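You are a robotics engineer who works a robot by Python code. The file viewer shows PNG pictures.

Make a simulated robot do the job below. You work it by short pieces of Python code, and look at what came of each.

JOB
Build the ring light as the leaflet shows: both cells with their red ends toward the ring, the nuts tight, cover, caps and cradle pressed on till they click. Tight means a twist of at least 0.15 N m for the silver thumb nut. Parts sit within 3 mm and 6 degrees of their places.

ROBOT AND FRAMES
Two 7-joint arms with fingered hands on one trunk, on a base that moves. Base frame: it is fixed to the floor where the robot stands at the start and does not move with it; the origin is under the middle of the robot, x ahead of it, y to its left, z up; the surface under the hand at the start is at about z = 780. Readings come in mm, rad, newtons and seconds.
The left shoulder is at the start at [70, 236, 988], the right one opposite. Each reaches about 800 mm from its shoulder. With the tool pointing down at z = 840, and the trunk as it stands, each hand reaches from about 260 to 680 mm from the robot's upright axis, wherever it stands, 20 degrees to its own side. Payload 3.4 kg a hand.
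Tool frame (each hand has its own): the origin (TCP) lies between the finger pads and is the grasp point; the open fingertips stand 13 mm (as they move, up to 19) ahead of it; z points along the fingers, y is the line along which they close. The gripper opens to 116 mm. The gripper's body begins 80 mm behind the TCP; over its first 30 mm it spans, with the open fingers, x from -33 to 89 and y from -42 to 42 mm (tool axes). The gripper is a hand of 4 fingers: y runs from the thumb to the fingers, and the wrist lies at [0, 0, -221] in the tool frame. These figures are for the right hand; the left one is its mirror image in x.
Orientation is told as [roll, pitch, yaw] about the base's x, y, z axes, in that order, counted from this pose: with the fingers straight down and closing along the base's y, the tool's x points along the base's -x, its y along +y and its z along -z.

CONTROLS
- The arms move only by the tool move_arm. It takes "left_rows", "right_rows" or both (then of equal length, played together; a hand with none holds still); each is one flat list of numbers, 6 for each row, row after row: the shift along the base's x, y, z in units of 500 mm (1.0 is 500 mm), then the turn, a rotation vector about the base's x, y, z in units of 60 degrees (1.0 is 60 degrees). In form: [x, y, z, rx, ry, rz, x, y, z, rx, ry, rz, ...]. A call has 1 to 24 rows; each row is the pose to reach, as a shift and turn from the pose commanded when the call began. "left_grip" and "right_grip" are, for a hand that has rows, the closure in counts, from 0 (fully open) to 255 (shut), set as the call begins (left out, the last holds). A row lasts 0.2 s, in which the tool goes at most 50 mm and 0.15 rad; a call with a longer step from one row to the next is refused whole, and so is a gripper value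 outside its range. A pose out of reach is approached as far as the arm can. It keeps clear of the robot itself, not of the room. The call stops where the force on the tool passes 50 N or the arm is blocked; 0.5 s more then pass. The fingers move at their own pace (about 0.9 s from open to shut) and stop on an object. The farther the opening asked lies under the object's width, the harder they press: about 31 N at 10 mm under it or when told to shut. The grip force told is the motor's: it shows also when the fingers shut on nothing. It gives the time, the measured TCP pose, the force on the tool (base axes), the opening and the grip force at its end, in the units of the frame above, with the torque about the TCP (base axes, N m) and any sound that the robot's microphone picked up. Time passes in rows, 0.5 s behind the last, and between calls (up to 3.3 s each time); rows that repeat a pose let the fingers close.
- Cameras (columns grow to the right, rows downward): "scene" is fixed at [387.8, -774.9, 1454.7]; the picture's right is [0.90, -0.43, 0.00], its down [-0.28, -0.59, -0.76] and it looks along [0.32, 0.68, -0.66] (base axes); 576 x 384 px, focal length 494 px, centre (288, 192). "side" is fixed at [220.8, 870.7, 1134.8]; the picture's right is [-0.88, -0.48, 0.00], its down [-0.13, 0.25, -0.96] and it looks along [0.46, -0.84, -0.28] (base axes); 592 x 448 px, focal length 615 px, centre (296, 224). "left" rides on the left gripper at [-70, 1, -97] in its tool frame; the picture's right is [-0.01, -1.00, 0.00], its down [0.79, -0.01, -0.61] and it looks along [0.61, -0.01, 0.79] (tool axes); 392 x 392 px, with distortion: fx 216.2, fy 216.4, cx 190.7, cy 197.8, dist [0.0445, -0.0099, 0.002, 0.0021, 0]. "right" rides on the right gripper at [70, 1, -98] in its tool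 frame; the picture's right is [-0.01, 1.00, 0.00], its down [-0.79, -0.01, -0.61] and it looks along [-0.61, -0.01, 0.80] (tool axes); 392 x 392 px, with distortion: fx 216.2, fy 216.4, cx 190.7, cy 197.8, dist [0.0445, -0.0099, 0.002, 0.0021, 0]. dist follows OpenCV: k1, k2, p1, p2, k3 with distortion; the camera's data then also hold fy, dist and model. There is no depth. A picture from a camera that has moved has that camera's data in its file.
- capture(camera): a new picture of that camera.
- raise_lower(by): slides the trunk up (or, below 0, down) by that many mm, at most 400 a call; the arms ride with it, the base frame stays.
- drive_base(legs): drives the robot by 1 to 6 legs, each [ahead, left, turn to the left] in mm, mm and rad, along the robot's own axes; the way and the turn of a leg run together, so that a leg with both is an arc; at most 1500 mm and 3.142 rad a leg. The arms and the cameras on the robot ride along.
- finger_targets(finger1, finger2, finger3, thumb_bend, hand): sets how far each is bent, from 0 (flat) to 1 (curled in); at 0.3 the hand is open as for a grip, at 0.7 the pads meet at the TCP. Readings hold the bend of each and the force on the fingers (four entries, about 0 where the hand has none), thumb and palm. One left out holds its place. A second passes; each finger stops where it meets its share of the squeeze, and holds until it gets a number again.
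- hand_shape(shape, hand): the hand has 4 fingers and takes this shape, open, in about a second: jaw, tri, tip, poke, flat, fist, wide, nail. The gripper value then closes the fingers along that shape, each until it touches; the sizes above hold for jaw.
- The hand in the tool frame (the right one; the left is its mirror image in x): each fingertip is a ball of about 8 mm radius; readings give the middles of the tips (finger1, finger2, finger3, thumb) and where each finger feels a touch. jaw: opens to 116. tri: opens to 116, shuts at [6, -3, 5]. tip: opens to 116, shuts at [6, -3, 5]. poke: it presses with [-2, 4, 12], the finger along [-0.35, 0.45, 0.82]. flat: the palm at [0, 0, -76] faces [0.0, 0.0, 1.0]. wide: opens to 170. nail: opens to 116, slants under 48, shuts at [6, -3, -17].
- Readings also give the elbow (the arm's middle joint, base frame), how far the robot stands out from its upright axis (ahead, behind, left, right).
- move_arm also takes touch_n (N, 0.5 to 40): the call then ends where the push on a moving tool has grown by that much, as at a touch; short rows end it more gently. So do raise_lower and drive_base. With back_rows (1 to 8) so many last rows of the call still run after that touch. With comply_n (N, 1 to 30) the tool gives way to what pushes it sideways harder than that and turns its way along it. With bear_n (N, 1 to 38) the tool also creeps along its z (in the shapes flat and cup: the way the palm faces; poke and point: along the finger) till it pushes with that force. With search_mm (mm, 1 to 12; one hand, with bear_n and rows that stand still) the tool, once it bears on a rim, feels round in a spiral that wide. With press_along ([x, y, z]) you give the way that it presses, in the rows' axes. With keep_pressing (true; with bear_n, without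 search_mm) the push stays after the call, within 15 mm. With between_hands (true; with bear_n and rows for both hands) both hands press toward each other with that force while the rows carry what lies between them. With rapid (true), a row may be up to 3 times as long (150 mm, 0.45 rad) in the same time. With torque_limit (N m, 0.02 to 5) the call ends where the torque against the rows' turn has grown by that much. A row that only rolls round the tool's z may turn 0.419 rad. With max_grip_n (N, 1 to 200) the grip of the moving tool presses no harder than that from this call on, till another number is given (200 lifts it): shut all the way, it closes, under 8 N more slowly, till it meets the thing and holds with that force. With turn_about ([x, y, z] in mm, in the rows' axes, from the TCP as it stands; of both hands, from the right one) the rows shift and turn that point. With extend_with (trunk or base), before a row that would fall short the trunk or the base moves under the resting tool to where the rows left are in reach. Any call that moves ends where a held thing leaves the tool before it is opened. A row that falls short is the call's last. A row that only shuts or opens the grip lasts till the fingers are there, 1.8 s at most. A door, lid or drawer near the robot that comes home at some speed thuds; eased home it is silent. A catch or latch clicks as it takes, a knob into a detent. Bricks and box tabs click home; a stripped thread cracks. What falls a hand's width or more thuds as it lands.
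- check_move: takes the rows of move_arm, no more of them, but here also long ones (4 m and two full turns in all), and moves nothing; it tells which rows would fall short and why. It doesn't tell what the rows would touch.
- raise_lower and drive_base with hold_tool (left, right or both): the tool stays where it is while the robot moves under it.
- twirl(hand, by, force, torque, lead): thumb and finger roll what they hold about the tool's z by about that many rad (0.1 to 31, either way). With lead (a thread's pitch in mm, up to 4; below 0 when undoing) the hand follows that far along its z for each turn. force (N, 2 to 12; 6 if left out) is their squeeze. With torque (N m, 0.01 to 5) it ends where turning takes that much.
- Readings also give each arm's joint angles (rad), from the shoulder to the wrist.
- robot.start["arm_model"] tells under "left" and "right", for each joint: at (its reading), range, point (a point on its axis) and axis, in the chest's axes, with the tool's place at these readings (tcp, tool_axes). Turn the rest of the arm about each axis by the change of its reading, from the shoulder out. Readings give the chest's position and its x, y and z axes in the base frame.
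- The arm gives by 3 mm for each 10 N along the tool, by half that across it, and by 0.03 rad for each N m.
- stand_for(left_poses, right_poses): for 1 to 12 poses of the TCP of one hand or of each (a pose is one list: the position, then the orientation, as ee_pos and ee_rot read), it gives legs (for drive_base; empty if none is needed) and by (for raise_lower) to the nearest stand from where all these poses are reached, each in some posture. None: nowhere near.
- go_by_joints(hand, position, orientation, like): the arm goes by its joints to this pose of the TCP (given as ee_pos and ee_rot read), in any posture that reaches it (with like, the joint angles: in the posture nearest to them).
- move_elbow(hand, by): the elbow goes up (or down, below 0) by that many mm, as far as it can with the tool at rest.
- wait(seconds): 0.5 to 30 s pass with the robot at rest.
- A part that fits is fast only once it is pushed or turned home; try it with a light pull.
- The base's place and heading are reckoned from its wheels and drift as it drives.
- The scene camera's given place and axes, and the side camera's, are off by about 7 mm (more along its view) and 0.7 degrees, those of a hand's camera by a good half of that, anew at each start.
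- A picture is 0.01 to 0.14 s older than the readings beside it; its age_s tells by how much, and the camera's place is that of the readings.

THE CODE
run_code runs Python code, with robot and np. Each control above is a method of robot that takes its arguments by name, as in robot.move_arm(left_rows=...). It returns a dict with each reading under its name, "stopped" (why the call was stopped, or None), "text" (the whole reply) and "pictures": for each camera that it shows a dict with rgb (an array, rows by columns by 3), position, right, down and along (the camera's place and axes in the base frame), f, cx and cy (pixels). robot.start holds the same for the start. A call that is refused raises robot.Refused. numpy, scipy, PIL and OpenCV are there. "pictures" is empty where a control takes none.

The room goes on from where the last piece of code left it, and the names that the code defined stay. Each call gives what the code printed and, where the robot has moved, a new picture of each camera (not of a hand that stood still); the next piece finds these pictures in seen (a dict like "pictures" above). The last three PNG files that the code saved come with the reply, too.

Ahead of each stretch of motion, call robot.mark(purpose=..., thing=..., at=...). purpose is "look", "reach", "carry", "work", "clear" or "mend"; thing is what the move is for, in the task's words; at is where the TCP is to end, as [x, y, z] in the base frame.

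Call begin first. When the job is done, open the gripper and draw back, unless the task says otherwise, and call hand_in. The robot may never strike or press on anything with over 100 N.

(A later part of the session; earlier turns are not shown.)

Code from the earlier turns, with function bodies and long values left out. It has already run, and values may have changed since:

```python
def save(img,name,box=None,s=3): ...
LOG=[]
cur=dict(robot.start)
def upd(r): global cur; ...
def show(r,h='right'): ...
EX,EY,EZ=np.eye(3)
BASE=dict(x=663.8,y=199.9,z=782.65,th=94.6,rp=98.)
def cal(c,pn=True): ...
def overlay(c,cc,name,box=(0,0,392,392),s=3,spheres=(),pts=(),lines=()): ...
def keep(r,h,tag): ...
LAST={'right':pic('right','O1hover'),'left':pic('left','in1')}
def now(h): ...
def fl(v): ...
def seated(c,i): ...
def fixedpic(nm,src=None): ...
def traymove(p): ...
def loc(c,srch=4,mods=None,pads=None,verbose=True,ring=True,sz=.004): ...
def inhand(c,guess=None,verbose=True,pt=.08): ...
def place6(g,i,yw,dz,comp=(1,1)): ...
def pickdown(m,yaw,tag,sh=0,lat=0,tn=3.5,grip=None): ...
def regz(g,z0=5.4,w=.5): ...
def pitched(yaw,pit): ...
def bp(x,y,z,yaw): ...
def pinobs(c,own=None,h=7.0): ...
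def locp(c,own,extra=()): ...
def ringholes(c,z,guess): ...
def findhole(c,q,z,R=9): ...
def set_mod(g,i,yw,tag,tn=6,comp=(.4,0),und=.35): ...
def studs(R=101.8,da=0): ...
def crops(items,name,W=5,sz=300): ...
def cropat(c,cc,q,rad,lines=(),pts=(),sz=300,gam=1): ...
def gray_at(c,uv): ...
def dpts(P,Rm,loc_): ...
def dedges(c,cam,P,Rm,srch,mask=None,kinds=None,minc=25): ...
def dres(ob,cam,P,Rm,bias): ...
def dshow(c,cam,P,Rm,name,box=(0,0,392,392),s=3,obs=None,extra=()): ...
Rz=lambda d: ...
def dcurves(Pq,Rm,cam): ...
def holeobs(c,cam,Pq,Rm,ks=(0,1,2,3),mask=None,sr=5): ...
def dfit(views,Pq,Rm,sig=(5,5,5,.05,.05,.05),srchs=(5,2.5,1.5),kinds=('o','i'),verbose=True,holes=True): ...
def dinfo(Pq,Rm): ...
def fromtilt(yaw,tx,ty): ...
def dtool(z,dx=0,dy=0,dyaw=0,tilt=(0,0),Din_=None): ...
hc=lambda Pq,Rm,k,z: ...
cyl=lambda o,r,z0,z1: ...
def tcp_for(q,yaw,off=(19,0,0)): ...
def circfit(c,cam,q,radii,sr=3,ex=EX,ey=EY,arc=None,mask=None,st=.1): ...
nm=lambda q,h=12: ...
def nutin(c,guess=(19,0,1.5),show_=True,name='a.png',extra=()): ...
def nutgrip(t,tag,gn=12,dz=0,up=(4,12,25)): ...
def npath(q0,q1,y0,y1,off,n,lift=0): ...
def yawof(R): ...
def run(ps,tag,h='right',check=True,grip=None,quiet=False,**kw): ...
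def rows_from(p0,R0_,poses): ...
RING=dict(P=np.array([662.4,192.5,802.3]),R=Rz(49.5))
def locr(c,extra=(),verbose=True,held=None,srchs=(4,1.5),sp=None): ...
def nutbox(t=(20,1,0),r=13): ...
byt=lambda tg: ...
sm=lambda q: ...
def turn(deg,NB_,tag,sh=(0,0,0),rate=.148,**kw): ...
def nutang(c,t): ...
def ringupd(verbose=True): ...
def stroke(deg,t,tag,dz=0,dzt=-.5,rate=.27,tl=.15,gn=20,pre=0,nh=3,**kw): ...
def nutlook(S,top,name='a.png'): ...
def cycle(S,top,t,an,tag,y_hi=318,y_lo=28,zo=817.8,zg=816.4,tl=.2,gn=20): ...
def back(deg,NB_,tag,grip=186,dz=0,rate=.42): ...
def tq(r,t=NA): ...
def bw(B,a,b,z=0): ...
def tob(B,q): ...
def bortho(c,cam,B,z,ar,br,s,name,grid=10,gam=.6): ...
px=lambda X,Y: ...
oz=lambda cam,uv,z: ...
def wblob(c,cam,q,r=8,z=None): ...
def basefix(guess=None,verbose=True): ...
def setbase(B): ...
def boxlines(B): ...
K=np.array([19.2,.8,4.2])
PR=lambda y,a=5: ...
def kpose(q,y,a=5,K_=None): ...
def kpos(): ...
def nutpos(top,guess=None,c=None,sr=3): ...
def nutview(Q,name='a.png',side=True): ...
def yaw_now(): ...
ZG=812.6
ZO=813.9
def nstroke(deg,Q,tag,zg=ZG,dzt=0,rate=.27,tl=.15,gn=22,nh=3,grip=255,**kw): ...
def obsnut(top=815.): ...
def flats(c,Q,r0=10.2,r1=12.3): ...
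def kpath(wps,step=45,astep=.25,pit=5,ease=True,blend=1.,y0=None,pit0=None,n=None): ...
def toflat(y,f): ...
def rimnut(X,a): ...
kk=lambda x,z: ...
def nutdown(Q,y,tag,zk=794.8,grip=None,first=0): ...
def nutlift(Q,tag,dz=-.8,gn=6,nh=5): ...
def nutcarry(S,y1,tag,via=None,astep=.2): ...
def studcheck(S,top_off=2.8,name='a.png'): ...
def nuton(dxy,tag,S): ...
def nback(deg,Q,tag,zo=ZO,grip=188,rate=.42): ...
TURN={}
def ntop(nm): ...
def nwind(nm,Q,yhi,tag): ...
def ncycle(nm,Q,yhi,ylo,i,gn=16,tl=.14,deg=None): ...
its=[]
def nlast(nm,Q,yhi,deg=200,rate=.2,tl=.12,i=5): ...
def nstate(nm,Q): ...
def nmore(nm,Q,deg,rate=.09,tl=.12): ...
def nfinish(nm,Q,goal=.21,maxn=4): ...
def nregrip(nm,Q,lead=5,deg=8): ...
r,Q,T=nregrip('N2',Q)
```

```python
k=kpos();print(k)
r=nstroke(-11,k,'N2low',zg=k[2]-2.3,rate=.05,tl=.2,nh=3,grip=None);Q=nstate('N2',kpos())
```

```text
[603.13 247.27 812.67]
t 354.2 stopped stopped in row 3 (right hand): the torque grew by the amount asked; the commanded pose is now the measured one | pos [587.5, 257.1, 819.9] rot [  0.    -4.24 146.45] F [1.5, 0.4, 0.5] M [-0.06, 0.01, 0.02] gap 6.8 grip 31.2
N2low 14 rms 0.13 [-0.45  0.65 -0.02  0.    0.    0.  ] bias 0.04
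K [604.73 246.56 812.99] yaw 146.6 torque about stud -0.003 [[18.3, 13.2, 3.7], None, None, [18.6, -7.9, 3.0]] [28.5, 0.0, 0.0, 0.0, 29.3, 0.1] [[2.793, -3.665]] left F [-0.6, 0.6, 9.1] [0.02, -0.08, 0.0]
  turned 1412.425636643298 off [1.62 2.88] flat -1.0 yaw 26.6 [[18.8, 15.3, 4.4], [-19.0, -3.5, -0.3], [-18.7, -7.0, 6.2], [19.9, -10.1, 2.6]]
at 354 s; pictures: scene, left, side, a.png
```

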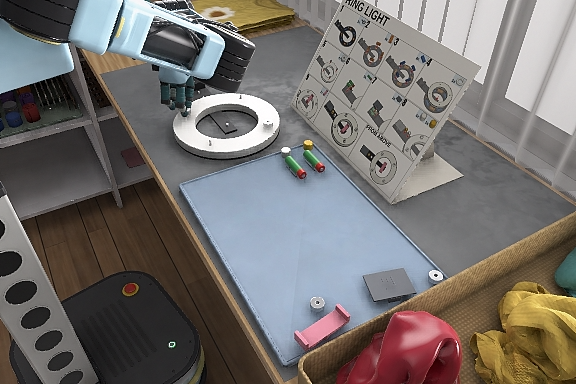

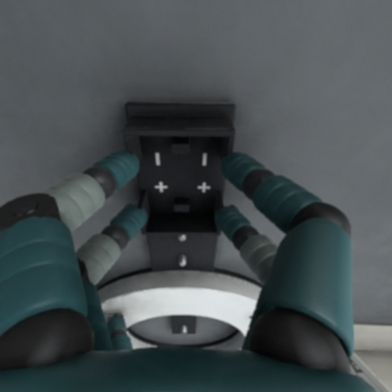

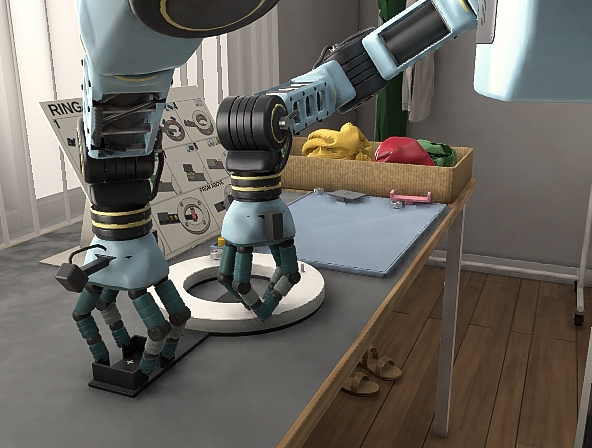

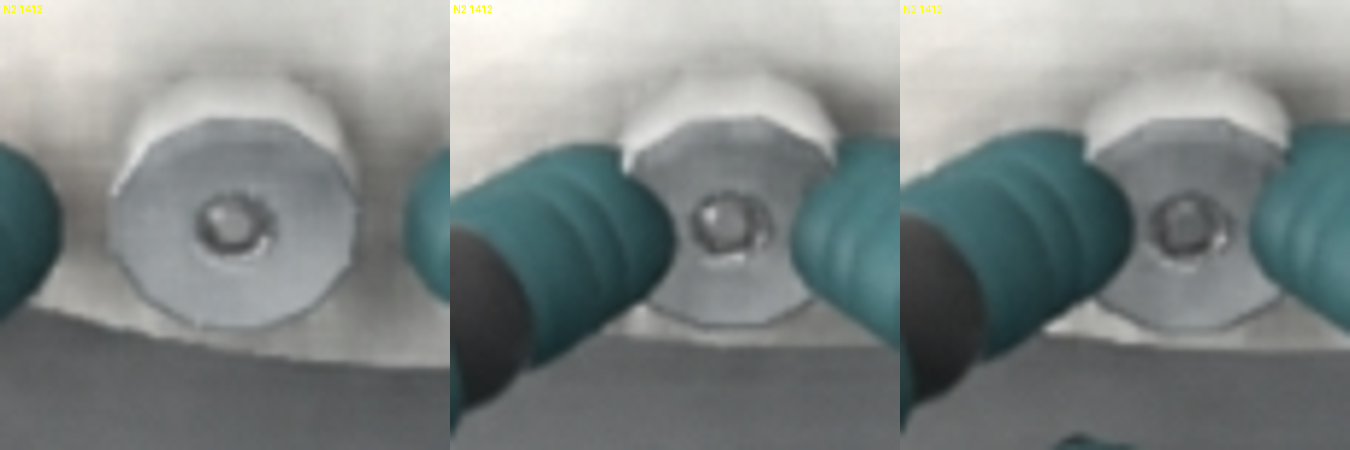

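```python
show(r,'left');print(r['left_fingertips'],r['left_touch'],r['left_finger forces'],r['left_bend'],r['chest position'])
for e in LOG[-14:]:print(e['t'],e['left_ee_pos'],np.degrees(e['left_ee_rot']).round(1),e['left_contact_force'],e['left_finger_gap'],e['left_gripper_force'],e['chest position'],e['right_gripper_force'])
cl=keep(r,'left','Lchk');cg=dict(rgb=(255*(cl['rgb']/255.)**.6).astype(np.uint8));overlay(cg,cal(cl),'a.png',(90,80,290,300),5,lines=boxlines(BASE))
cd=fixedpic('side');save((255*(cd['rgb']/255.)**.7).astype(np.uint8),'b.png',(60,280,220,410),7)
```

```text
t 354.2 stopped stopped in row 3 (right hand): the torque grew by the amount asked; the commanded pose is now the measured one | pos [661.5, 408.6, 810.8] rot [-0.17  0.4  94.65] F [-0.6, 0.6, 9.1] M [0.02, -0.08, 0.0] gap 43.4 grip 12.1
[[-18.9, 29.5, 3.9], [19.3, 29.5, 4.1], [19.2, -28.1, 3.3], [-18.7, -27.5, 4.4]] [[-19.6, 27.7, 4.2], [18.4, 28.6, 4.2], [18.6, -25.3, 3.5], [-18.5, -25.7, 4.3]] [11.0, 11.3, 11.3, 0.1, 12.1, 0.0] [0.55, 0.55, 0.57, 0.55] [255.0, 109.8, 1231.2]
312.8 [661.3, 409.5, 802.6] [-0.1  0.4 94.8] [0.0, 0.4, 0.8] 43.5 12.1 [256.3, 109.0, 1232.5] 0.0
318.6 [661.3, 409.5, 802.6] [-0.1  0.4 94.8] [1.1, 1.7, 1.4] 43.5 11.8 [255.1, 109.8, 1230.7] 15.3
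322.9 [661.3, 409.5, 802.6] [-0.1  0.4 94.8] [1.2, -1.0, 1.4] 43.5 11.9 [255.4, 110.1, 1230.5] 0.1
328.0 [661.1, 409.5, 802.6] [-0.2  0.4 94.8] [1.1, -1.3, 1.8] 43.5 12.0 [254.8, 109.2, 1231.8] 16.0
331.8 [660.9, 409.6, 802.6] [-0.2  0.4 94.8] [1.1, -1.9, 2.2] 43.3 12.0 [255.1, 109.7, 1229.3] 0.0
337.0 [660.8, 409.6, 802.7] [-0.2  0.4 94.8] [1.2, -0.7, 1.2] 43.3 12.0 [254.5, 109.3, 1230.6] 16.7
340.5 [659.5, 409.0, 802.8] [-0.1  0.4 94.8] [0.5, 0.4, 2.0] 43.3 11.8 [255.3, 109.1, 1231.5] 0.1
345.6 [659.7, 409.2, 803.2] [-0.1  0.4 94.8] [-0.5, 0.8, 0.2] 43.3 12.1 [255.4, 109.0, 1231.6] 31.4
346.5 [661.9, 409.2, 803.1] [-0.1  0.4 94.7] [0.5, 0.8, -0.4] 43.3 12.3 [255.4, 109.2, 1231.5] 31.6
347.7 [662.0, 409.0, 803.2] [-0.1  0.4 94.8] [1.3, -0.1, -0.3] 43.3 12.0 [255.2, 109.3, 1231.5] 31.1
349.1 [661.9, 409.0, 803.2] [-0.2  0.4 94.8] [0.1, -1.7, -0.6] 43.3 12.2 [255.2, 109.4, 1231.6] 30.9
351.0 [661.9, 409.0, 803.2] [-0.1  0.4 94.8] [0.1, -1.1, 0.2] 43.3 12.3 [255.6, 109.2, 1231.6] 0.1
353.2 [662.4, 409.5, 804.4] [-0.2  0.4 94.8] [0.1, -1.2, 7.1] 43.6 11.7 [254.8, 108.7, 1231.5] 31.0
354.2 [661.5, 408.6, 810.8] [-0.2  0.4 94.7] [-0.6, 0.6, 9.1] 43.4 12.1 [255.0, 109.8, 1231.2] 31.2
at 354 s; pictures: a.png, b.png
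```

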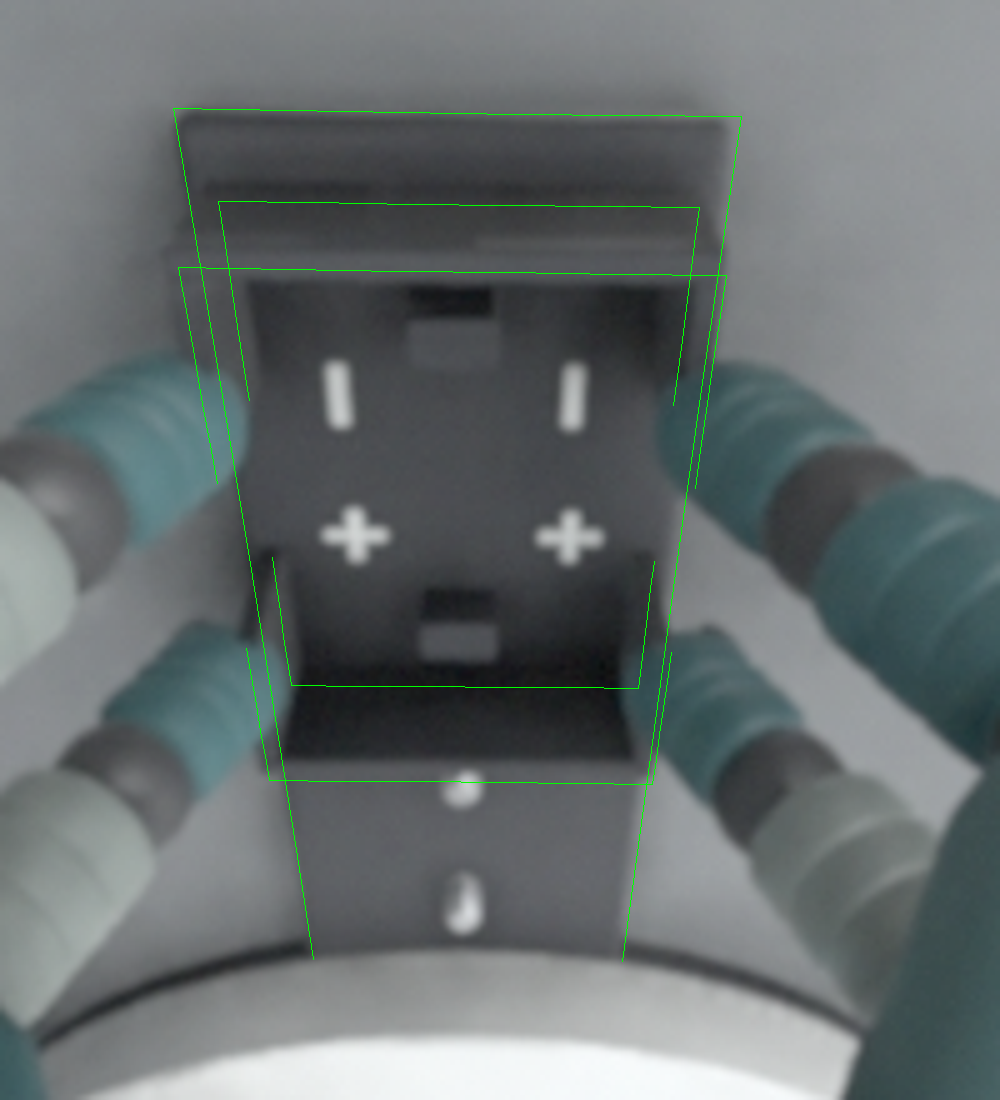

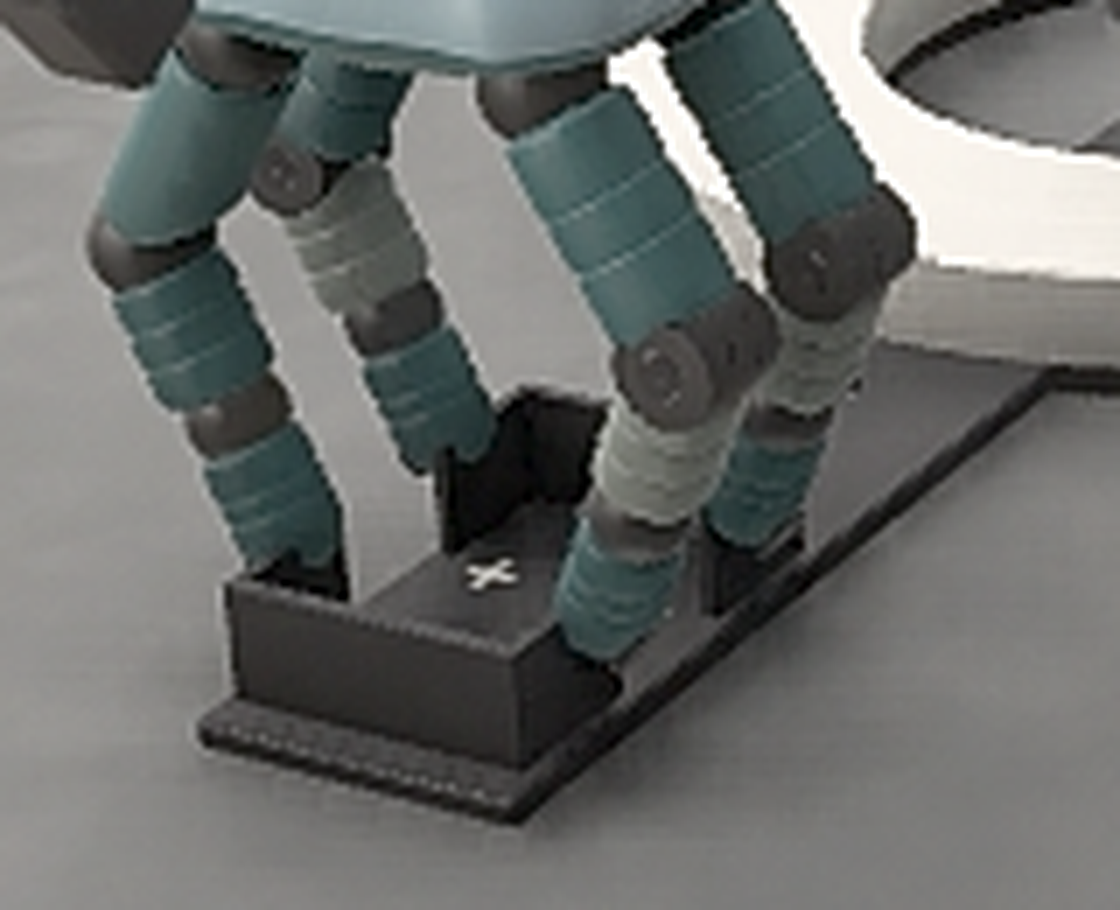

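```python
p,R=now('right');pl,Rl=now('left');k=kpos();y=yaw_now();print(pl,k,y)
Qg=np.array([603.3,245.5,815.1]);yt=y+9
robot.mark(purpose='mend',thing='base, to hold it for the thumb nuts',at=fl(np.r_[pl[:2],800.5]))
psr=[(p+EZ*(ZO-k[2]),R)]+[kpose(np.r_[Qg[:2],ZO],y+(yt-y)*u) for u in(.5,1,1,1)]
tl_=np.r_[pl[:2],799.];psl=[(pl,Rl),(pl,Rl),((pl+tl_)/2,Rl),(tl_+EZ*2,Rl),(tl_+EZ*2,Rl)]
r=upd(robot.move_arm(left_rows=rows_from(pl,Rl,psl),right_rows=rows_from(p,R,psr),right_grip=188,left_grip=120));show(r,'left');show(r,'right');print(r.get('left_touch'),r.get('right_touch'))
r=upd(robot.move_arm(left_rows=[0.]*24,left_grip=255,max_grip_n=6));keep(r,'left','Lgrip2');keep(r,'right','N2re');show(r,'left');print(r.get('left_touch'),r['left_fingertips'],r['left_finger forces'])
c=LAST['right'];c['held']=[nutbox()];locr(c);Q=nstate('N2',kpos());print(Q)
```

```text
[663.23 411.51 808.91] [604.73 246.56 812.99] 146.55358302549965
t 358.3 stopped None | pos [665.7, 409.9, 795.9] rot [-0.34  0.63 94.71] F [0.3, 0.3, -0.1] M [0.01, 0.03, -0.04] gap 64.5 grip 0.0
t 358.3 stopped None | pos [594.1, 256.3, 818.9] rot [  0.11  -5.33 154.93] F [-1.8, 0.3, 8.3] M [-0.09, -0.09, -0.03] gap 31.4 grip 0.1
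None None
t 360.3 stopped None | pos [661.1, 410.3, 801.4] rot [-0.23  0.46 95.  ] F [0.3, 0.2, 6.2] M [0.03, -0.01, 0.01] gap 52.2 grip 4.0
None [[-19.0, 28.6, 4.3], [19.2, 31.6, 5.0], [18.7, -35.1, 5.4], [-20.2, -37.5, 4.2]] [0.0, 0.0, 0.0, 0.0, 0.0, 0.0]
N2re 18 rms 0.13 [-1.24  1.12  0.84  0.01  0.01 -0.  ] bias 0.03
  turned 1412.425636643298 off [-3.5   0.75] flat -3.4 yaw 5.1 [[19.9, 24.1, 4.0], [-19.3, 22.8, 4.6], [-18.8, -23.9, 5.3], [17.8, -23.3, 4.0]]
[604.86 247.4  815.26]
at 360 s; pictures: scene, right, left, side, a.png
```

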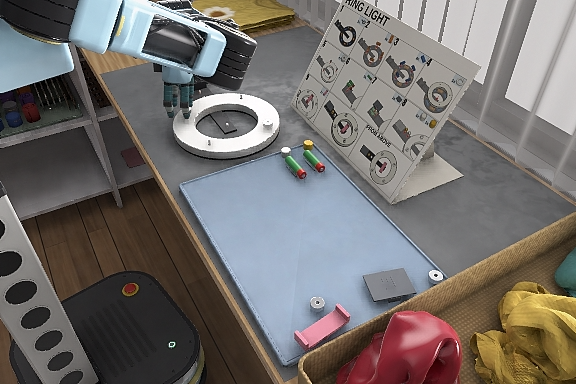

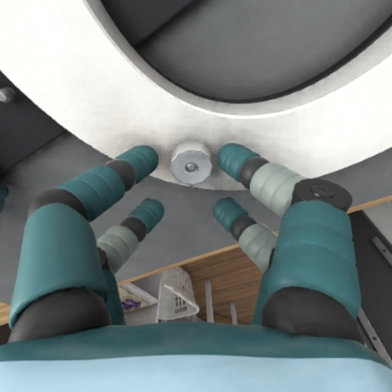

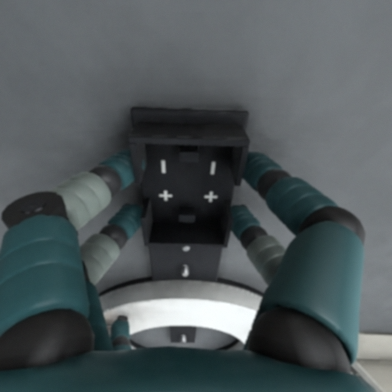

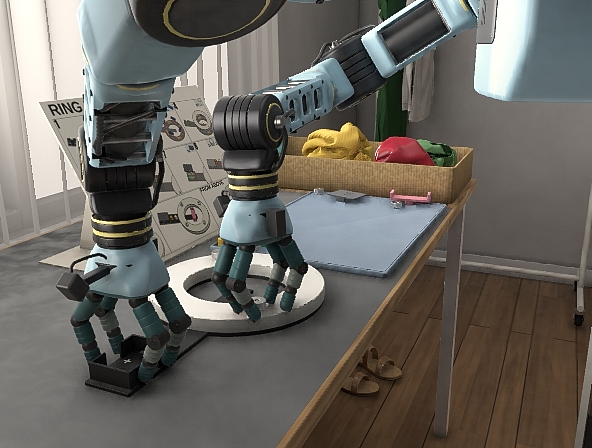

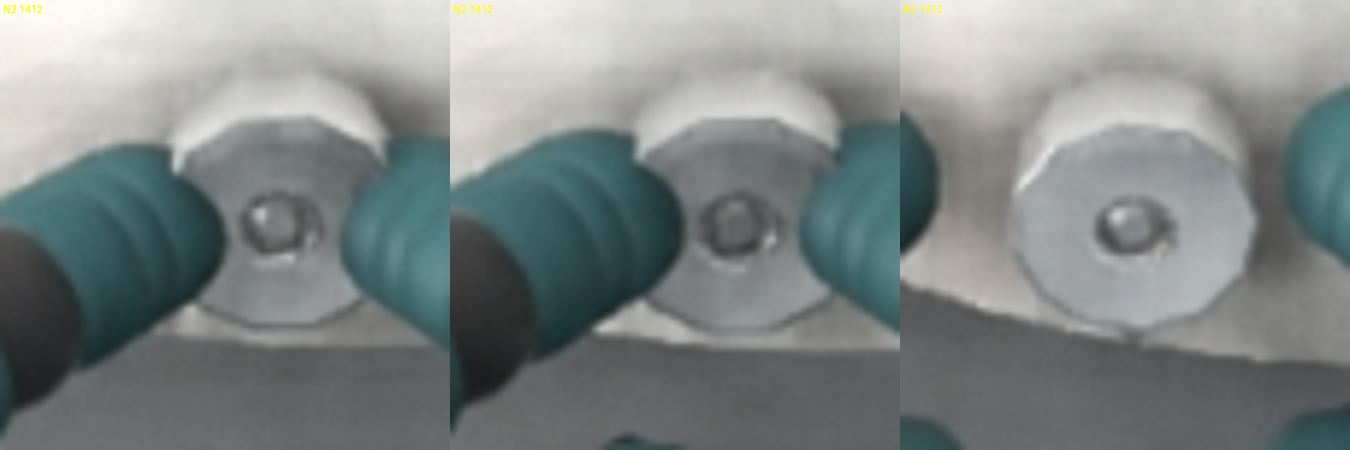

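```python
for e in LOG[-6:]:
    print(e['t'],'L',e['left_ee_pos'],e['left_contact_force'],'R',e['right_ee_pos'],e['right_contact_force'],e['right_moment'],'chest',e['chest position'],e['chest axes'][2],e['trunk travel left (down, up)'],e['robot x, y, heading'])
    print('    ',e['left_joint angles'],e['right_joint angles'],e['left_elbow'],e['right_elbow'])
print(LOG[-1]['text'][-400:]);print([k for k in LOG[-2] if k not in robot.start])
cd=fixedpic('side');save((255*(cd['rgb']/255.)**.7).astype(np.uint8),'b.png',(60,240,340,410),5)
```

```text
349.1 L [661.9, 409.0, 803.2] [0.1, -1.7, -0.6] R [587.8, 261.2, 819.0] [-2.2, 1.6, 0.0] [-0.02, 0.01, 0.04] chest [255.2, 109.4, 1231.6] [0.0024, 0.0017, 1.0] [-738.0, 202.0] [250.3, 104.3, 0.256]
     [1.447, 0.651, -2.054, 1.555, -1.676, 1.005, 0.785] [0.949, 0.15, -1.508, 1.543, -2.121, 1.443, 0.895] [445.8, 553.0, 1188.2] [599.4, -58.5, 1071.9]
351.0 L [661.9, 409.0, 803.2] [0.1, -1.1, 0.2] R [584.9, 255.1, 821.7] [0.1, -0.1, 0.3] [0.02, 0.01, -0.05] chest [255.6, 109.2, 1231.6] [0.0027, 0.0015, 1.0] [-738.0, 202.0] [250.3, 104.3, 0.256]
     [1.447, 0.653, -2.054, 1.557, -1.677, 1.005, 0.787] [1.002, 0.148, -1.56, 1.548, -2.061, 1.447, 0.552] [445.8, 553.0, 1188.2] [606.4, -53.9, 1081.4]
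353.2 L [662.4, 409.5, 804.4] [0.1, -1.2, 7.1] R [587.2, 259.1, 819.3] [0.1, -0.1, 0.0] [-0.01, 0.06, 0.02] chest [254.8, 108.7, 1231.5] [0.0021, 0.0011, 1.0] [-738.0, 202.0] [250.3, 104.3, 0.256]
     [1.45, 0.654, -2.053, 1.559, -1.674, 1.009, 0.784] [0.986, 0.143, -1.546, 1.536, -2.087, 1.442, 0.679] [447.2, 554.5, 1189.0] [606.6, -55.0, 1081.6]
354.2 L [661.5, 408.6, 810.8] [-0.6, 0.6, 9.1] R [587.5, 257.1, 819.9] [1.5, 0.4, 0.5] [-0.06, 0.01, 0.02] chest [255.0, 109.8, 1231.2] [0.0016, 0.001, 1.0] [-738.0, 202.0] [250.3, 104.3, 0.256]
     [1.459, 0.66, -2.049, 1.569, -1.67, 1.018, 0.784] [0.988, 0.143, -1.548, 1.536, -2.089, 1.443, 0.675] [441.1, 555.3, 1191.7] [606.6, -55.0, 1081.6]
358.3 L [665.7, 409.9, 795.9] [0.3, 0.3, -0.1] R [594.1, 256.3, 818.9] [-1.8, 0.3, 8.3] [-0.09, -0.09, -0.03] chest [257.7, 110.4, 1229.5] [0.0046, 0.002, 1.0] [-738.0, 202.0] [250.8, 104.3, 0.254]
     [1.433, 0.648, -2.053, 1.539, -1.682, 0.993, 0.777] [1.009, 0.15, -1.555, 1.524, -2.046, 1.433, 0.508] [445.7, 551.9, 1184.7] [605.5, -56.6, 1086.0]
360.3 L [661.1, 410.3, 801.4] [0.3, 0.2, 6.2] R [591.2, 255.3, 819.1] [0.3, 0.4, 4.9] [-0.07, -0.09, -0.04] chest [253.7, 109.5, 1230.7] [0.0015, 0.001, 1.0] [-738.0, 202.0] [250.3, 104.3, 0.256]
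     [1.438, 0.648, -2.051, 1.543, -1.679, 1.004, 0.782] [1.005, 0.152, -1.559, 1.525, -2.051, 1.431, 0.51] [446.5, 555.2, 1188.2] [605.5, -56.6, 1086.0]
.152, -1.559, 1.525, -2.051, 1.431, 0.51]
right_elbow: [605.5, -56.6, 1086.0]
left joints allow a turn about the tool's z of: [3.665, -2.269]
trunk travel left (down, up): [-738.0, 202.0]
robot x, y, heading: [250.3, 104.3, 0.256]
stands out: [543.0, 263.0, 457.0, 305.0]
chest position: [253.7, 109.5, 1230.7]
chest axes: [[0.9673, 0.2538, -0.0017], [-0.2538, 0.9673, -0.0006], [0.0015, 0.001, 1.0]]
["left joints allow a turn about the tool's z of", "right joints allow a turn about the tool's z of"]
at 360 s; pictures: b.png
```

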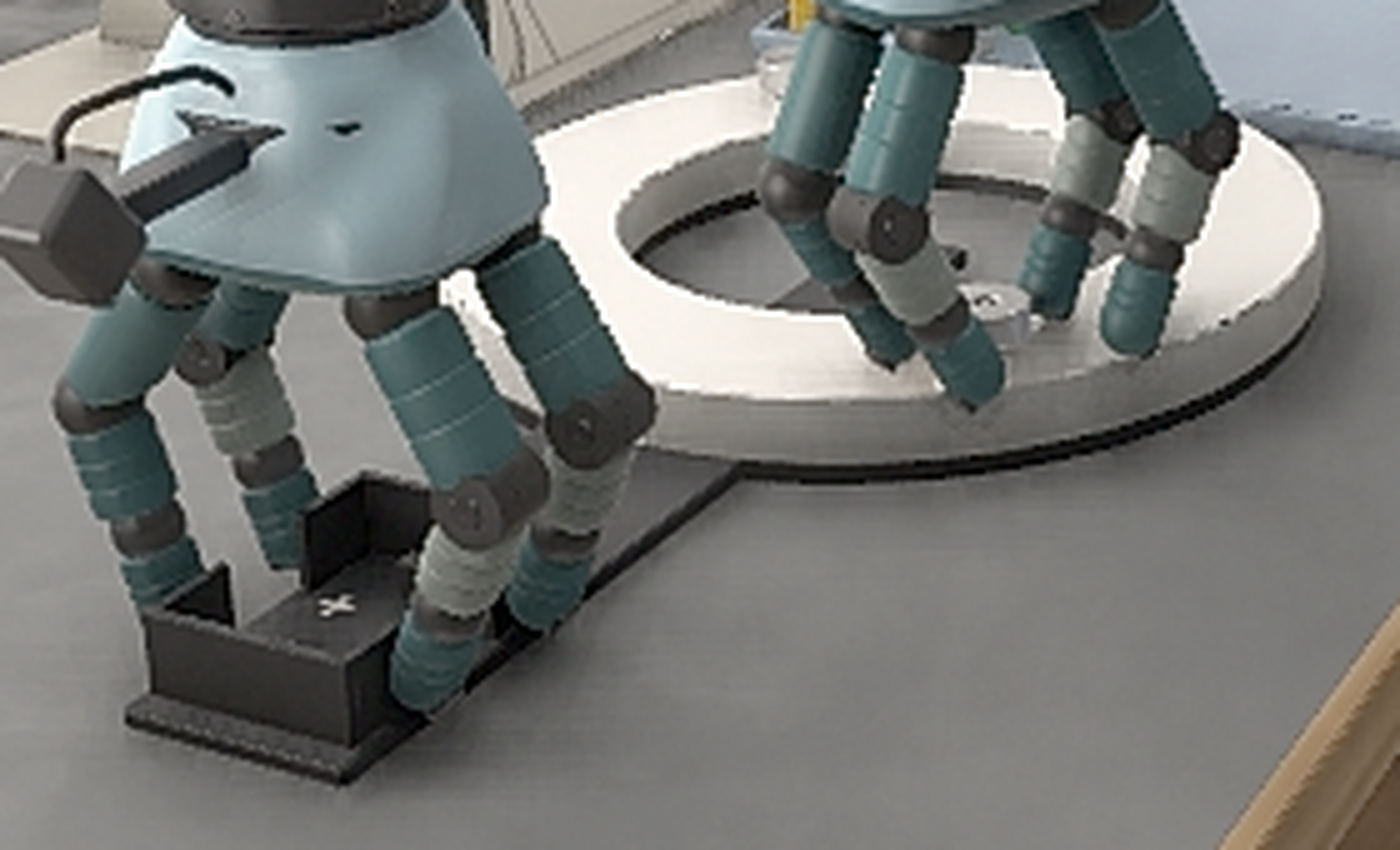

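```python
p,R=now('right');pl,Rl=now('left');k=kpos();Q=nutpos(815.1,Q,sr=3);print(Q,k)
d=np.r_[(Q-k)[:2]+[-.7,0],2.6]
robot.mark(purpose='mend',thing='silver thumb nut',at=fl(p+d))
psr=[(p+EZ*2.6,R),(p+d,R),(p+d,R),(p+d,R)];psl=[(pl+[-1,0,3.5],Rl)]*4
r=upd(robot.move_arm(left_rows=rows_from(pl,Rl,psl),right_rows=rows_from(p,R,psr)));keep(r,'left','Lgrip3');keep(r,'right','N2re2');show(r,'left');show(r,'right');print(r.get('left_touch'),r['left_fingertips'],r['left_finger forces'],r['chest axes'][2])
c=LAST['right'];c['held']=[nutbox()];locr(c);Q=nstate('N2',kpos());print(Q,kpos())
```

```text
[604.11 247.77 815.1 ] [608.36 246.65 812.08]
t 362.1 stopped None | pos [662.1, 408.8, 802.9] rot [-0.23  0.57 95.  ] F [1.3, -0.1, 3.2] M [-0.03, -0.01, 0.01] gap 47.0 grip 6.0
t 362.1 stopped None | pos [581.8, 256.3, 822.3] rot [ -0.06  -5.27 154.99] F [-0.7, -0.4, -1.5] M [0.01, 0.0, -0.03] gap 31.1 grip 0.1
[[-19.5, 23.2, 4.4], [18.9, 23.7, 4.3], [19.1, -29.6, 4.0], [-18.6, -31.5, 3.8]] [[-19.6, 25.3, 4.3], [19.5, 27.1, 4.2], [19.1, -31.8, 4.2], [-17.3, -34.6, 3.6]] [6.2, 3.8, 5.8, 0.0, 5.0, 0.1] [0.0023, 0.0012, 1.0]
N2re2 17 rms 0.11 [-0.86  0.81  0.47  0.    0.   -0.  ] bias 0.03
  turned 1412.425636643298 off [ 3.5  -0.75] flat -2.5 yaw 5.1 [[19.5, 23.8, 5.2], [-19.3, 22.8, 4.6], [-18.8, -23.9, 5.3], [17.8, -23.3, 4.0]]
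[603.02 246.86 815.26] [599.52 247.61 815.05]
at 362 s; pictures: scene, right, left, side, a.png
```

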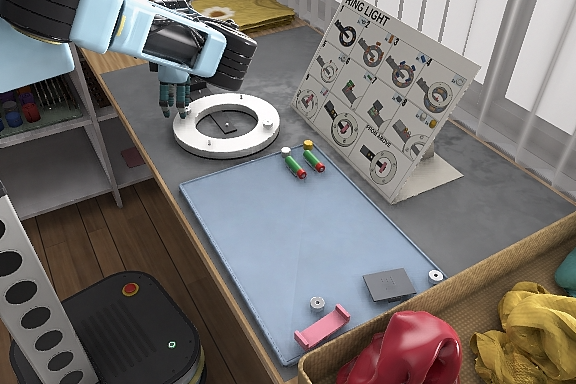

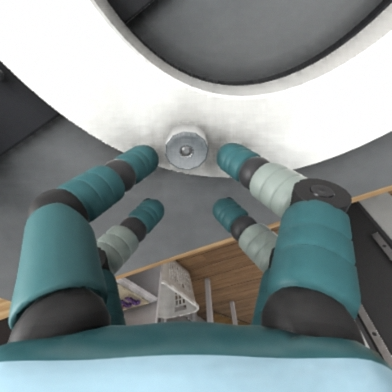

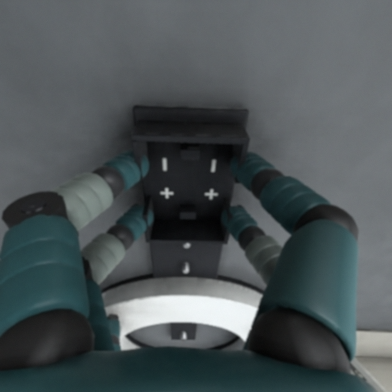

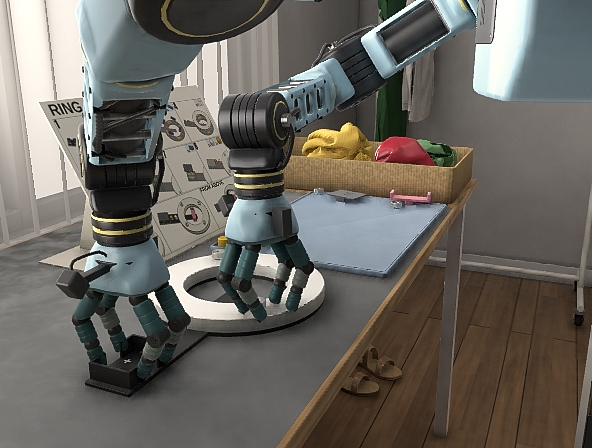

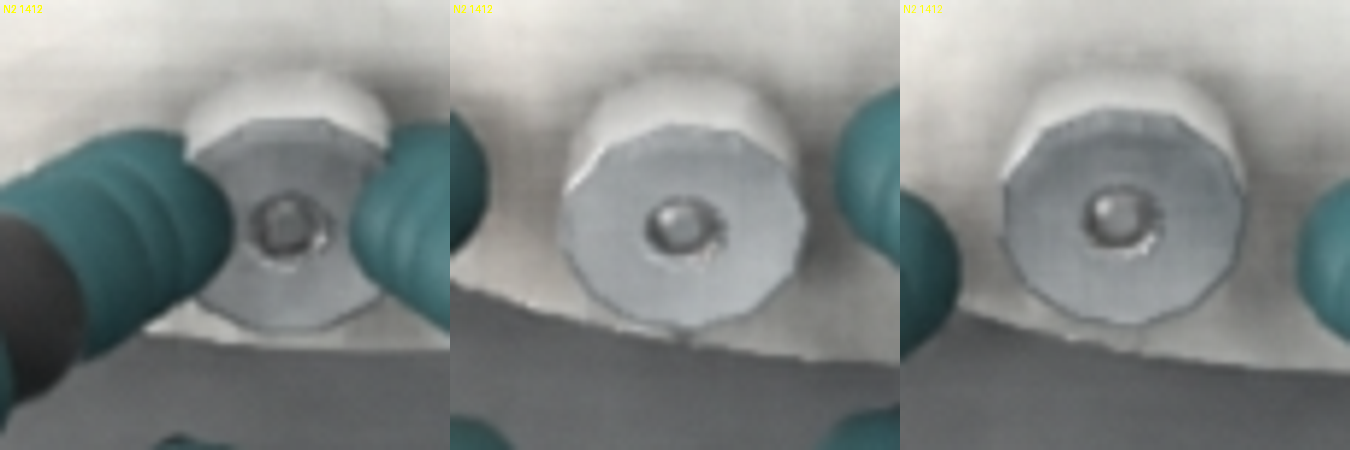

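```python
p,R=now('right');k=kpos();Q=nutpos(815.1,Q,sr=2);d=np.r_[(Q-k)[:2]*.92,812.9-k[2]];print(Q,d)
robot.mark(purpose='work',thing='silver thumb nut',at=fl(p+d))
r=run([(p+d*[.7,.7,.5],R),(p+d,R),(p+d,R)],'N2re3',quiet=True);show(r,'right');c=LAST['right'];c['held']=[nutbox()];locr(c);Q=nstate('N2',kpos());print(kpos())
if np.linalg.norm((Q-kpos())[:2])<1.5:
    r=nstroke(-9,Q,'N2rt2',zg=812.3,rate=.05,tl=.2,gn=200,nh=4,grip=243);Q=nstate('N2',Q)
```

```text
[604.02 247.49 815.1 ] [ 4.14 -0.12 -2.15]
t 363.2 stopped None | pos [584.7, 255.3, 819.3] rot [  0.    -5.16 155.1 ] F [0.2, 0.1, 0.5] M [-0.01, 0.02, 0.01] gap 31.1 grip 0.1
N2re3 19 rms 0.15 [-1.17  1.07 -1.32  0.01  0.   -0.  ] bias 0.04
  turned 1412.425636643298 off [2.   0.25] flat -2.1 yaw 5.2 [[19.5, 23.8, 5.2], [-19.3, 22.8, 4.6], [-18.8, -23.9, 5.3], [17.8, -23.3, 4.0]]
[602.38 246.45 812.9 ]
at 363 s; pictures: scene, right, left, side, a.png
```

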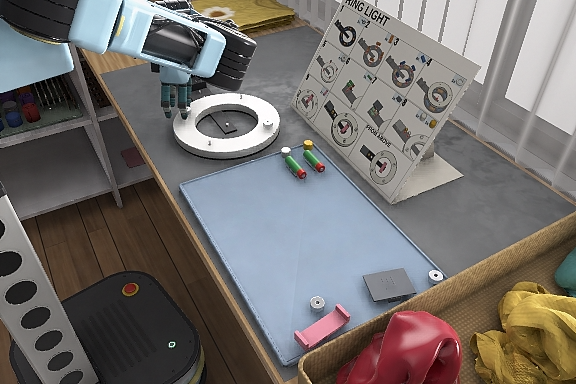

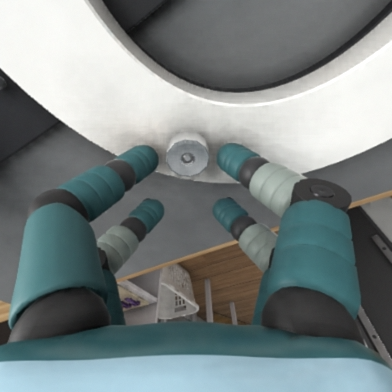

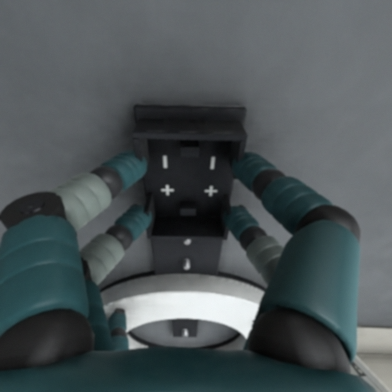

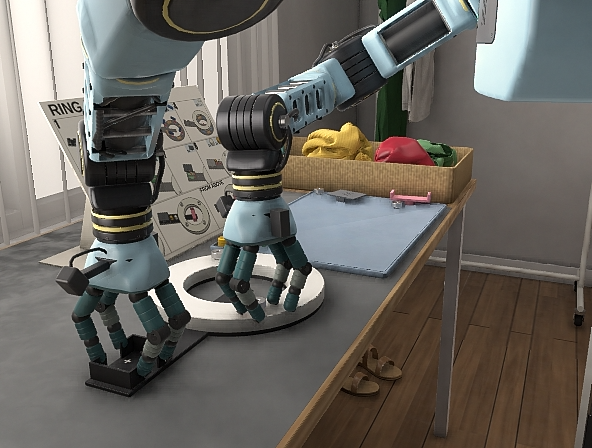

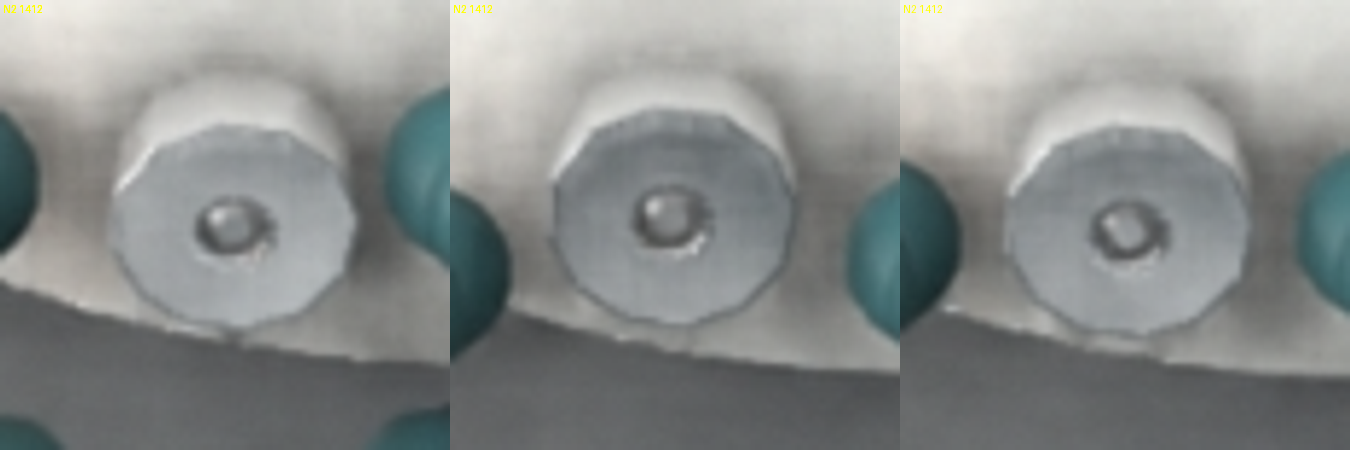

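```python
r=cur;show(r,'left');print(r['left_fingertips'],r['left_touch'],r['left_finger forces'])
keep(r,'left','Lc');pl,Rl=now('left');ym=np.mean(np.array(r['left_touch'])[:,1]);tl_=pl+Rl[:,1]*ym*.8;tl_[2]=803.;print(pl,ym,tl_)
robot.mark(purpose='mend',thing='base, to hold it for the thumb nuts',at=fl(tl_))
r=upd(robot.move_arm(left_rows=rows_from(pl,Rl,[(pl,Rl),((pl+tl_)/2,Rl),(tl_,Rl),(tl_,Rl),(tl_,Rl)]),left_grip=134));keep(r,'left','Lcage');keep(r,'right','N2re4');show(r,'left');show(r,'right');print(r['left_fingertips'],r.get('left_touch'),r['left_finger forces'])
c=LAST['right'];c['held']=[nutbox()];locr(c);Q=nstate('N2',kpos());print(kpos())
```

```text
t 363.2 stopped None | pos [660.2, 409.3, 805.0] rot [-0.23  0.34 94.54] F [0.0, 0.6, 7.7] M [-0.01, 0.07, -0.1] gap 48.4 grip 5.8
[[-18.7, 26.6, 4.0], [19.3, 28.5, 3.7], [18.2, -33.7, 4.2], [-17.3, -34.6, 3.6]] [[-18.8, 23.2, 4.0], [19.6, 23.7, 3.9], [19.0, -30.2, 4.2], [-17.5, -30.3, 4.2]] [3.3, 1.9, 3.2, 0.1, 2.2, 0.0]
[661.49 410.55 806.3 ] -3.4000000000000004 [664.2  410.77 803.  ]
t 365.4 stopped None | pos [665.8, 410.0, 799.4] rot [-0.17  0.4  94.82] F [0.3, -0.1, 0.6] M [0.01, -0.02, -0.02] gap 55.2 grip 0.0
t 365.4 stopped None | pos [586.6, 255.6, 820.2] rot [  0.    -5.16 155.1 ] F [-0.7, 0.1, 0.8] M [-0.04, 0.0, -0.01] gap 31.1 grip 0.0
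[[-19.2, 35.4, 5.0], [18.7, 35.8, 5.1], [18.9, -36.6, 4.9], [-18.7, -36.8, 4.7]] None [0.0, 0.0, 0.0, 0.0, 0.1, 0.0]
N2re4 19 rms 0.17 [-1.19  1.28  0.41  0.01  0.01 -0.  ] bias 0.03
  turned 1412.425636643298 off [1.12 0.  ] flat -1.4 yaw 5.1 [[18.9, 23.5, 4.7], [-19.3, 22.8, 4.6], [-18.8, -23.9, 5.3], [17.8, -23.3, 4.0]]
[602.57 247.25 812.58]
at 365 s; pictures: scene, left, side, a.png
```

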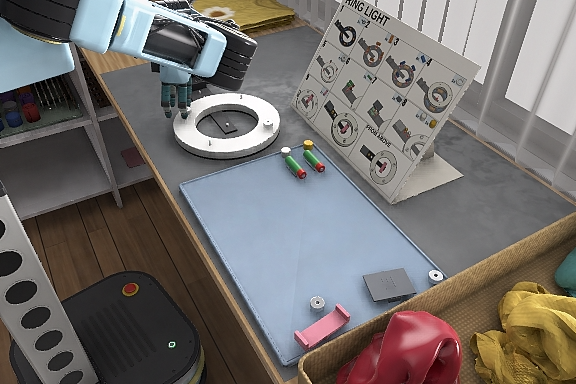

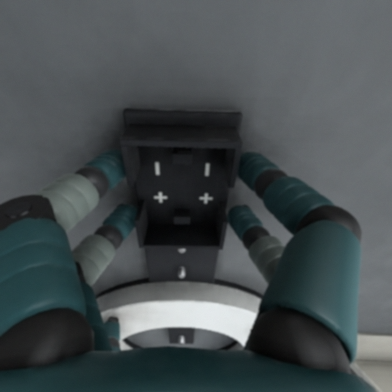

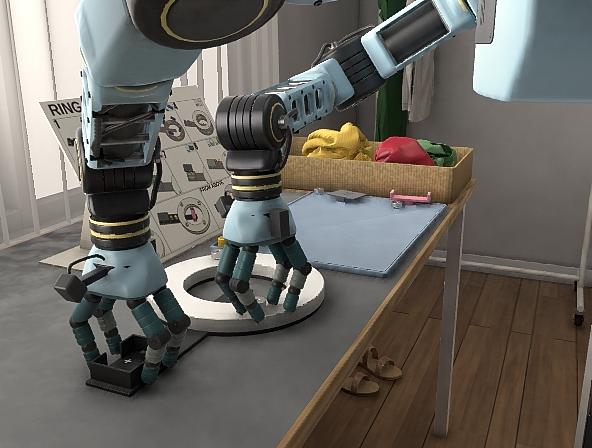

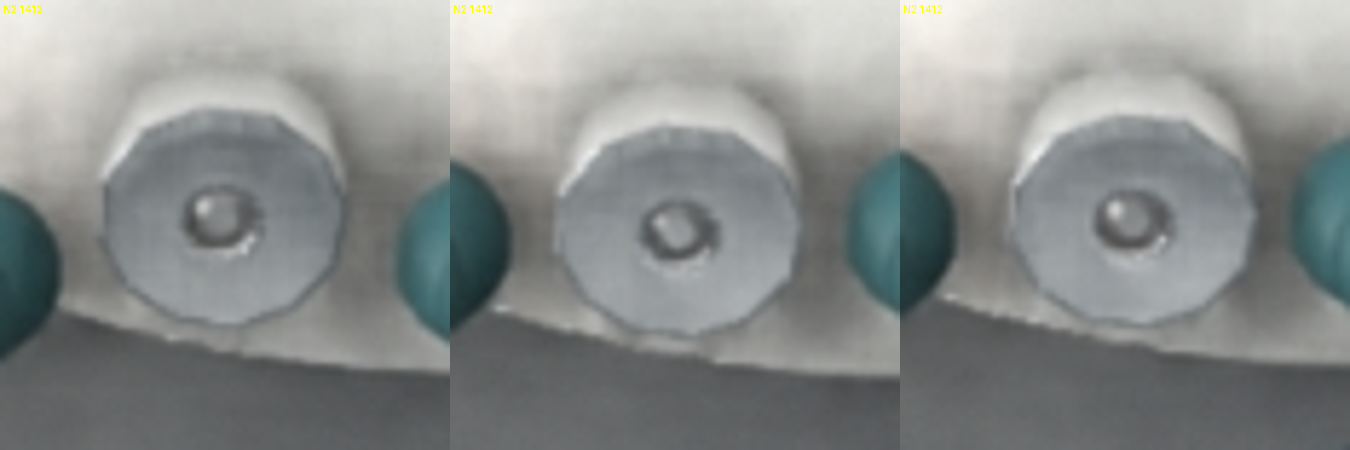

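```python
robot.mark(purpose='work',thing='silver thumb nut',at=fl(now('right')[0]))
r=nstroke(-15,Q,'N2rt2',zg=812.2,rate=.05,tl=.2,gn=200,nh=4,grip=243);Q=nstate('N2',Q)
```

```text
t 368.0 stopped stopped in row 11 (right hand): the held thing left the tool; the commanded pose is now the measured one | pos [588.6, 258.7, 821.0] rot [  0.06  -5.33 143.53] F [-1.7, -1.6, 4.6] M [-0.09, -0.04, -0.01] gap 4.4 grip 0.1
few edges 0
K [604.73 246.52 813.36] yaw 143.6 torque about stud 0.034 None [0.1, 0.0, 0.1, 0.0, 0.0, 0.1] [[2.793, -3.84]] left F [2.5, 0.6, 1.7] [-0.01, -0.1, 0.03]
  turned 1412.425636643298 off [0.59 4.11] flat 7.8 yaw 23.6 [[19.3, 13.4, 4.1], [-19.1, 9.7, 5.0], [-18.9, -10.3, 5.5], [19.0, -10.3, 5.0]]
at 368 s; pictures: scene, right, side, a.png
```

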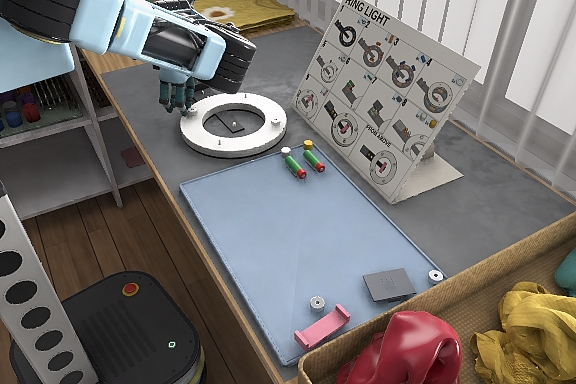

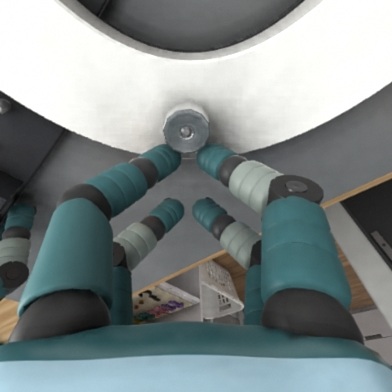

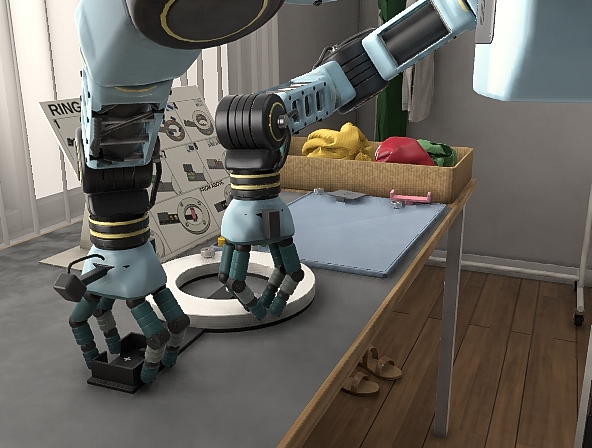

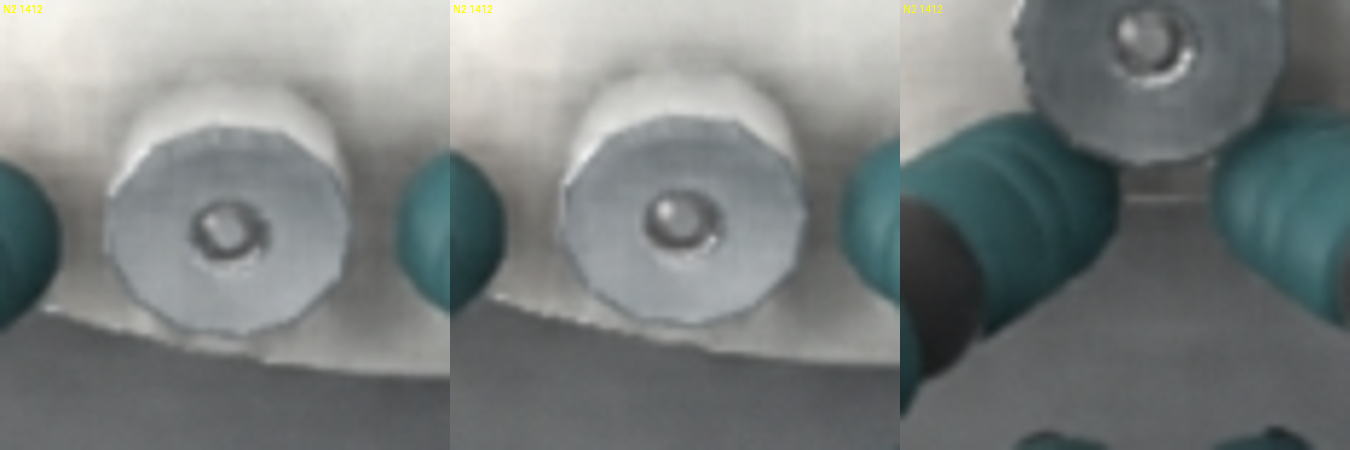

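```python
def ringfind(guess,sig=12):
    cd=fixedpic('side');cs=fixedpic('scene');g0=np.r_[guess[:2],802.4]
    a2,b2,ob=dfit([(cd,cal(cd),None)],g0,RING['R'],sig=(sig,sig,.1,.001,.001,.05),srchs=(6,4,3,1.5),holes=False,verbose=False)
    a3,b3,ob=dfit([(cs,cal(cs),None)],a2,RING['R'],sig=(3,3,.1,.001,.001,.05),srchs=(2,1.5),holes=False,verbose=False);print('ring side',a2[:2],'scene',a3[:2]);return a2
a2=ringfind(np.array([695,176]));RING['P'][:2]=a2[:2]+[.1,-.2]
c=LAST['right'];c['held']=[];locr(c);p,R=now('right');Q=nutpos(815.1,p+R@[35,1,0],sr=4);print(Q,kpos(),flats(c,Q));nutview(Q)
BASE['x']=RING['P'][0]+.4;BASE['y']=RING['P'][1]+1.0;BASE['th']=float(np.degrees(np.arctan2(Q[1]-BASE['y'],Q[0]-BASE['x']))-45);RING['R']=Rz(BASE['th']-45);print(BASE,np.hypot(Q[1]-BASE['y'],Q[0]-BASE['x']))
show(cur,'left');print(cur['left_fingertips'],cur.get('left_touch'),cur['left_finger forces'])
```

```text
ring side [696.29 174.55] scene [695.85 174.12]
N2rt2 20 rms 0.15 [-1.12 -0.35  0.29 -0.    0.01 -0.  ] bias 0.04
[616.08 238.07 815.1 ] [603.6  246.17 813.65] (np.float32(-1.116343), np.float32(0.24844682))
{'x': np.float64(696.7879892191769), 'y': np.float64(175.34908198814807), 'z': 784.890358229355, 'th': 97.14902074226609, 'rp': 98.05464308496677, 'pa': 13.07756363288085, 'pb': 8.14968034582283, 'ro': 125.02694272166622, 'ri': 74.92711886688421} 102.21105030841355
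t 368.0 stopped stopped in row 11 (right hand): the held thing left the tool; the commanded pose is now the measured one | pos [665.2, 410.0, 799.1] rot [-0.11  0.4  94.88] F [2.5, 0.6, 1.7] M [-0.01, -0.1, 0.03] gap 55.6 grip 0.0
[[-19.2, 35.4, 5.0], [18.7, 35.8, 5.1], [18.9, -36.6, 4.9], [-18.7, -36.8, 4.7]] [[-18.8, 23.2, 4.0], [19.6, 23.7, 3.9], [19.0, -30.2, 4.2], [-17.5, -30.3, 4.2]] [0.1, 0.0, 0.1, 0.1, 0.0, 0.1]
at 368 s; pictures: a.png
```

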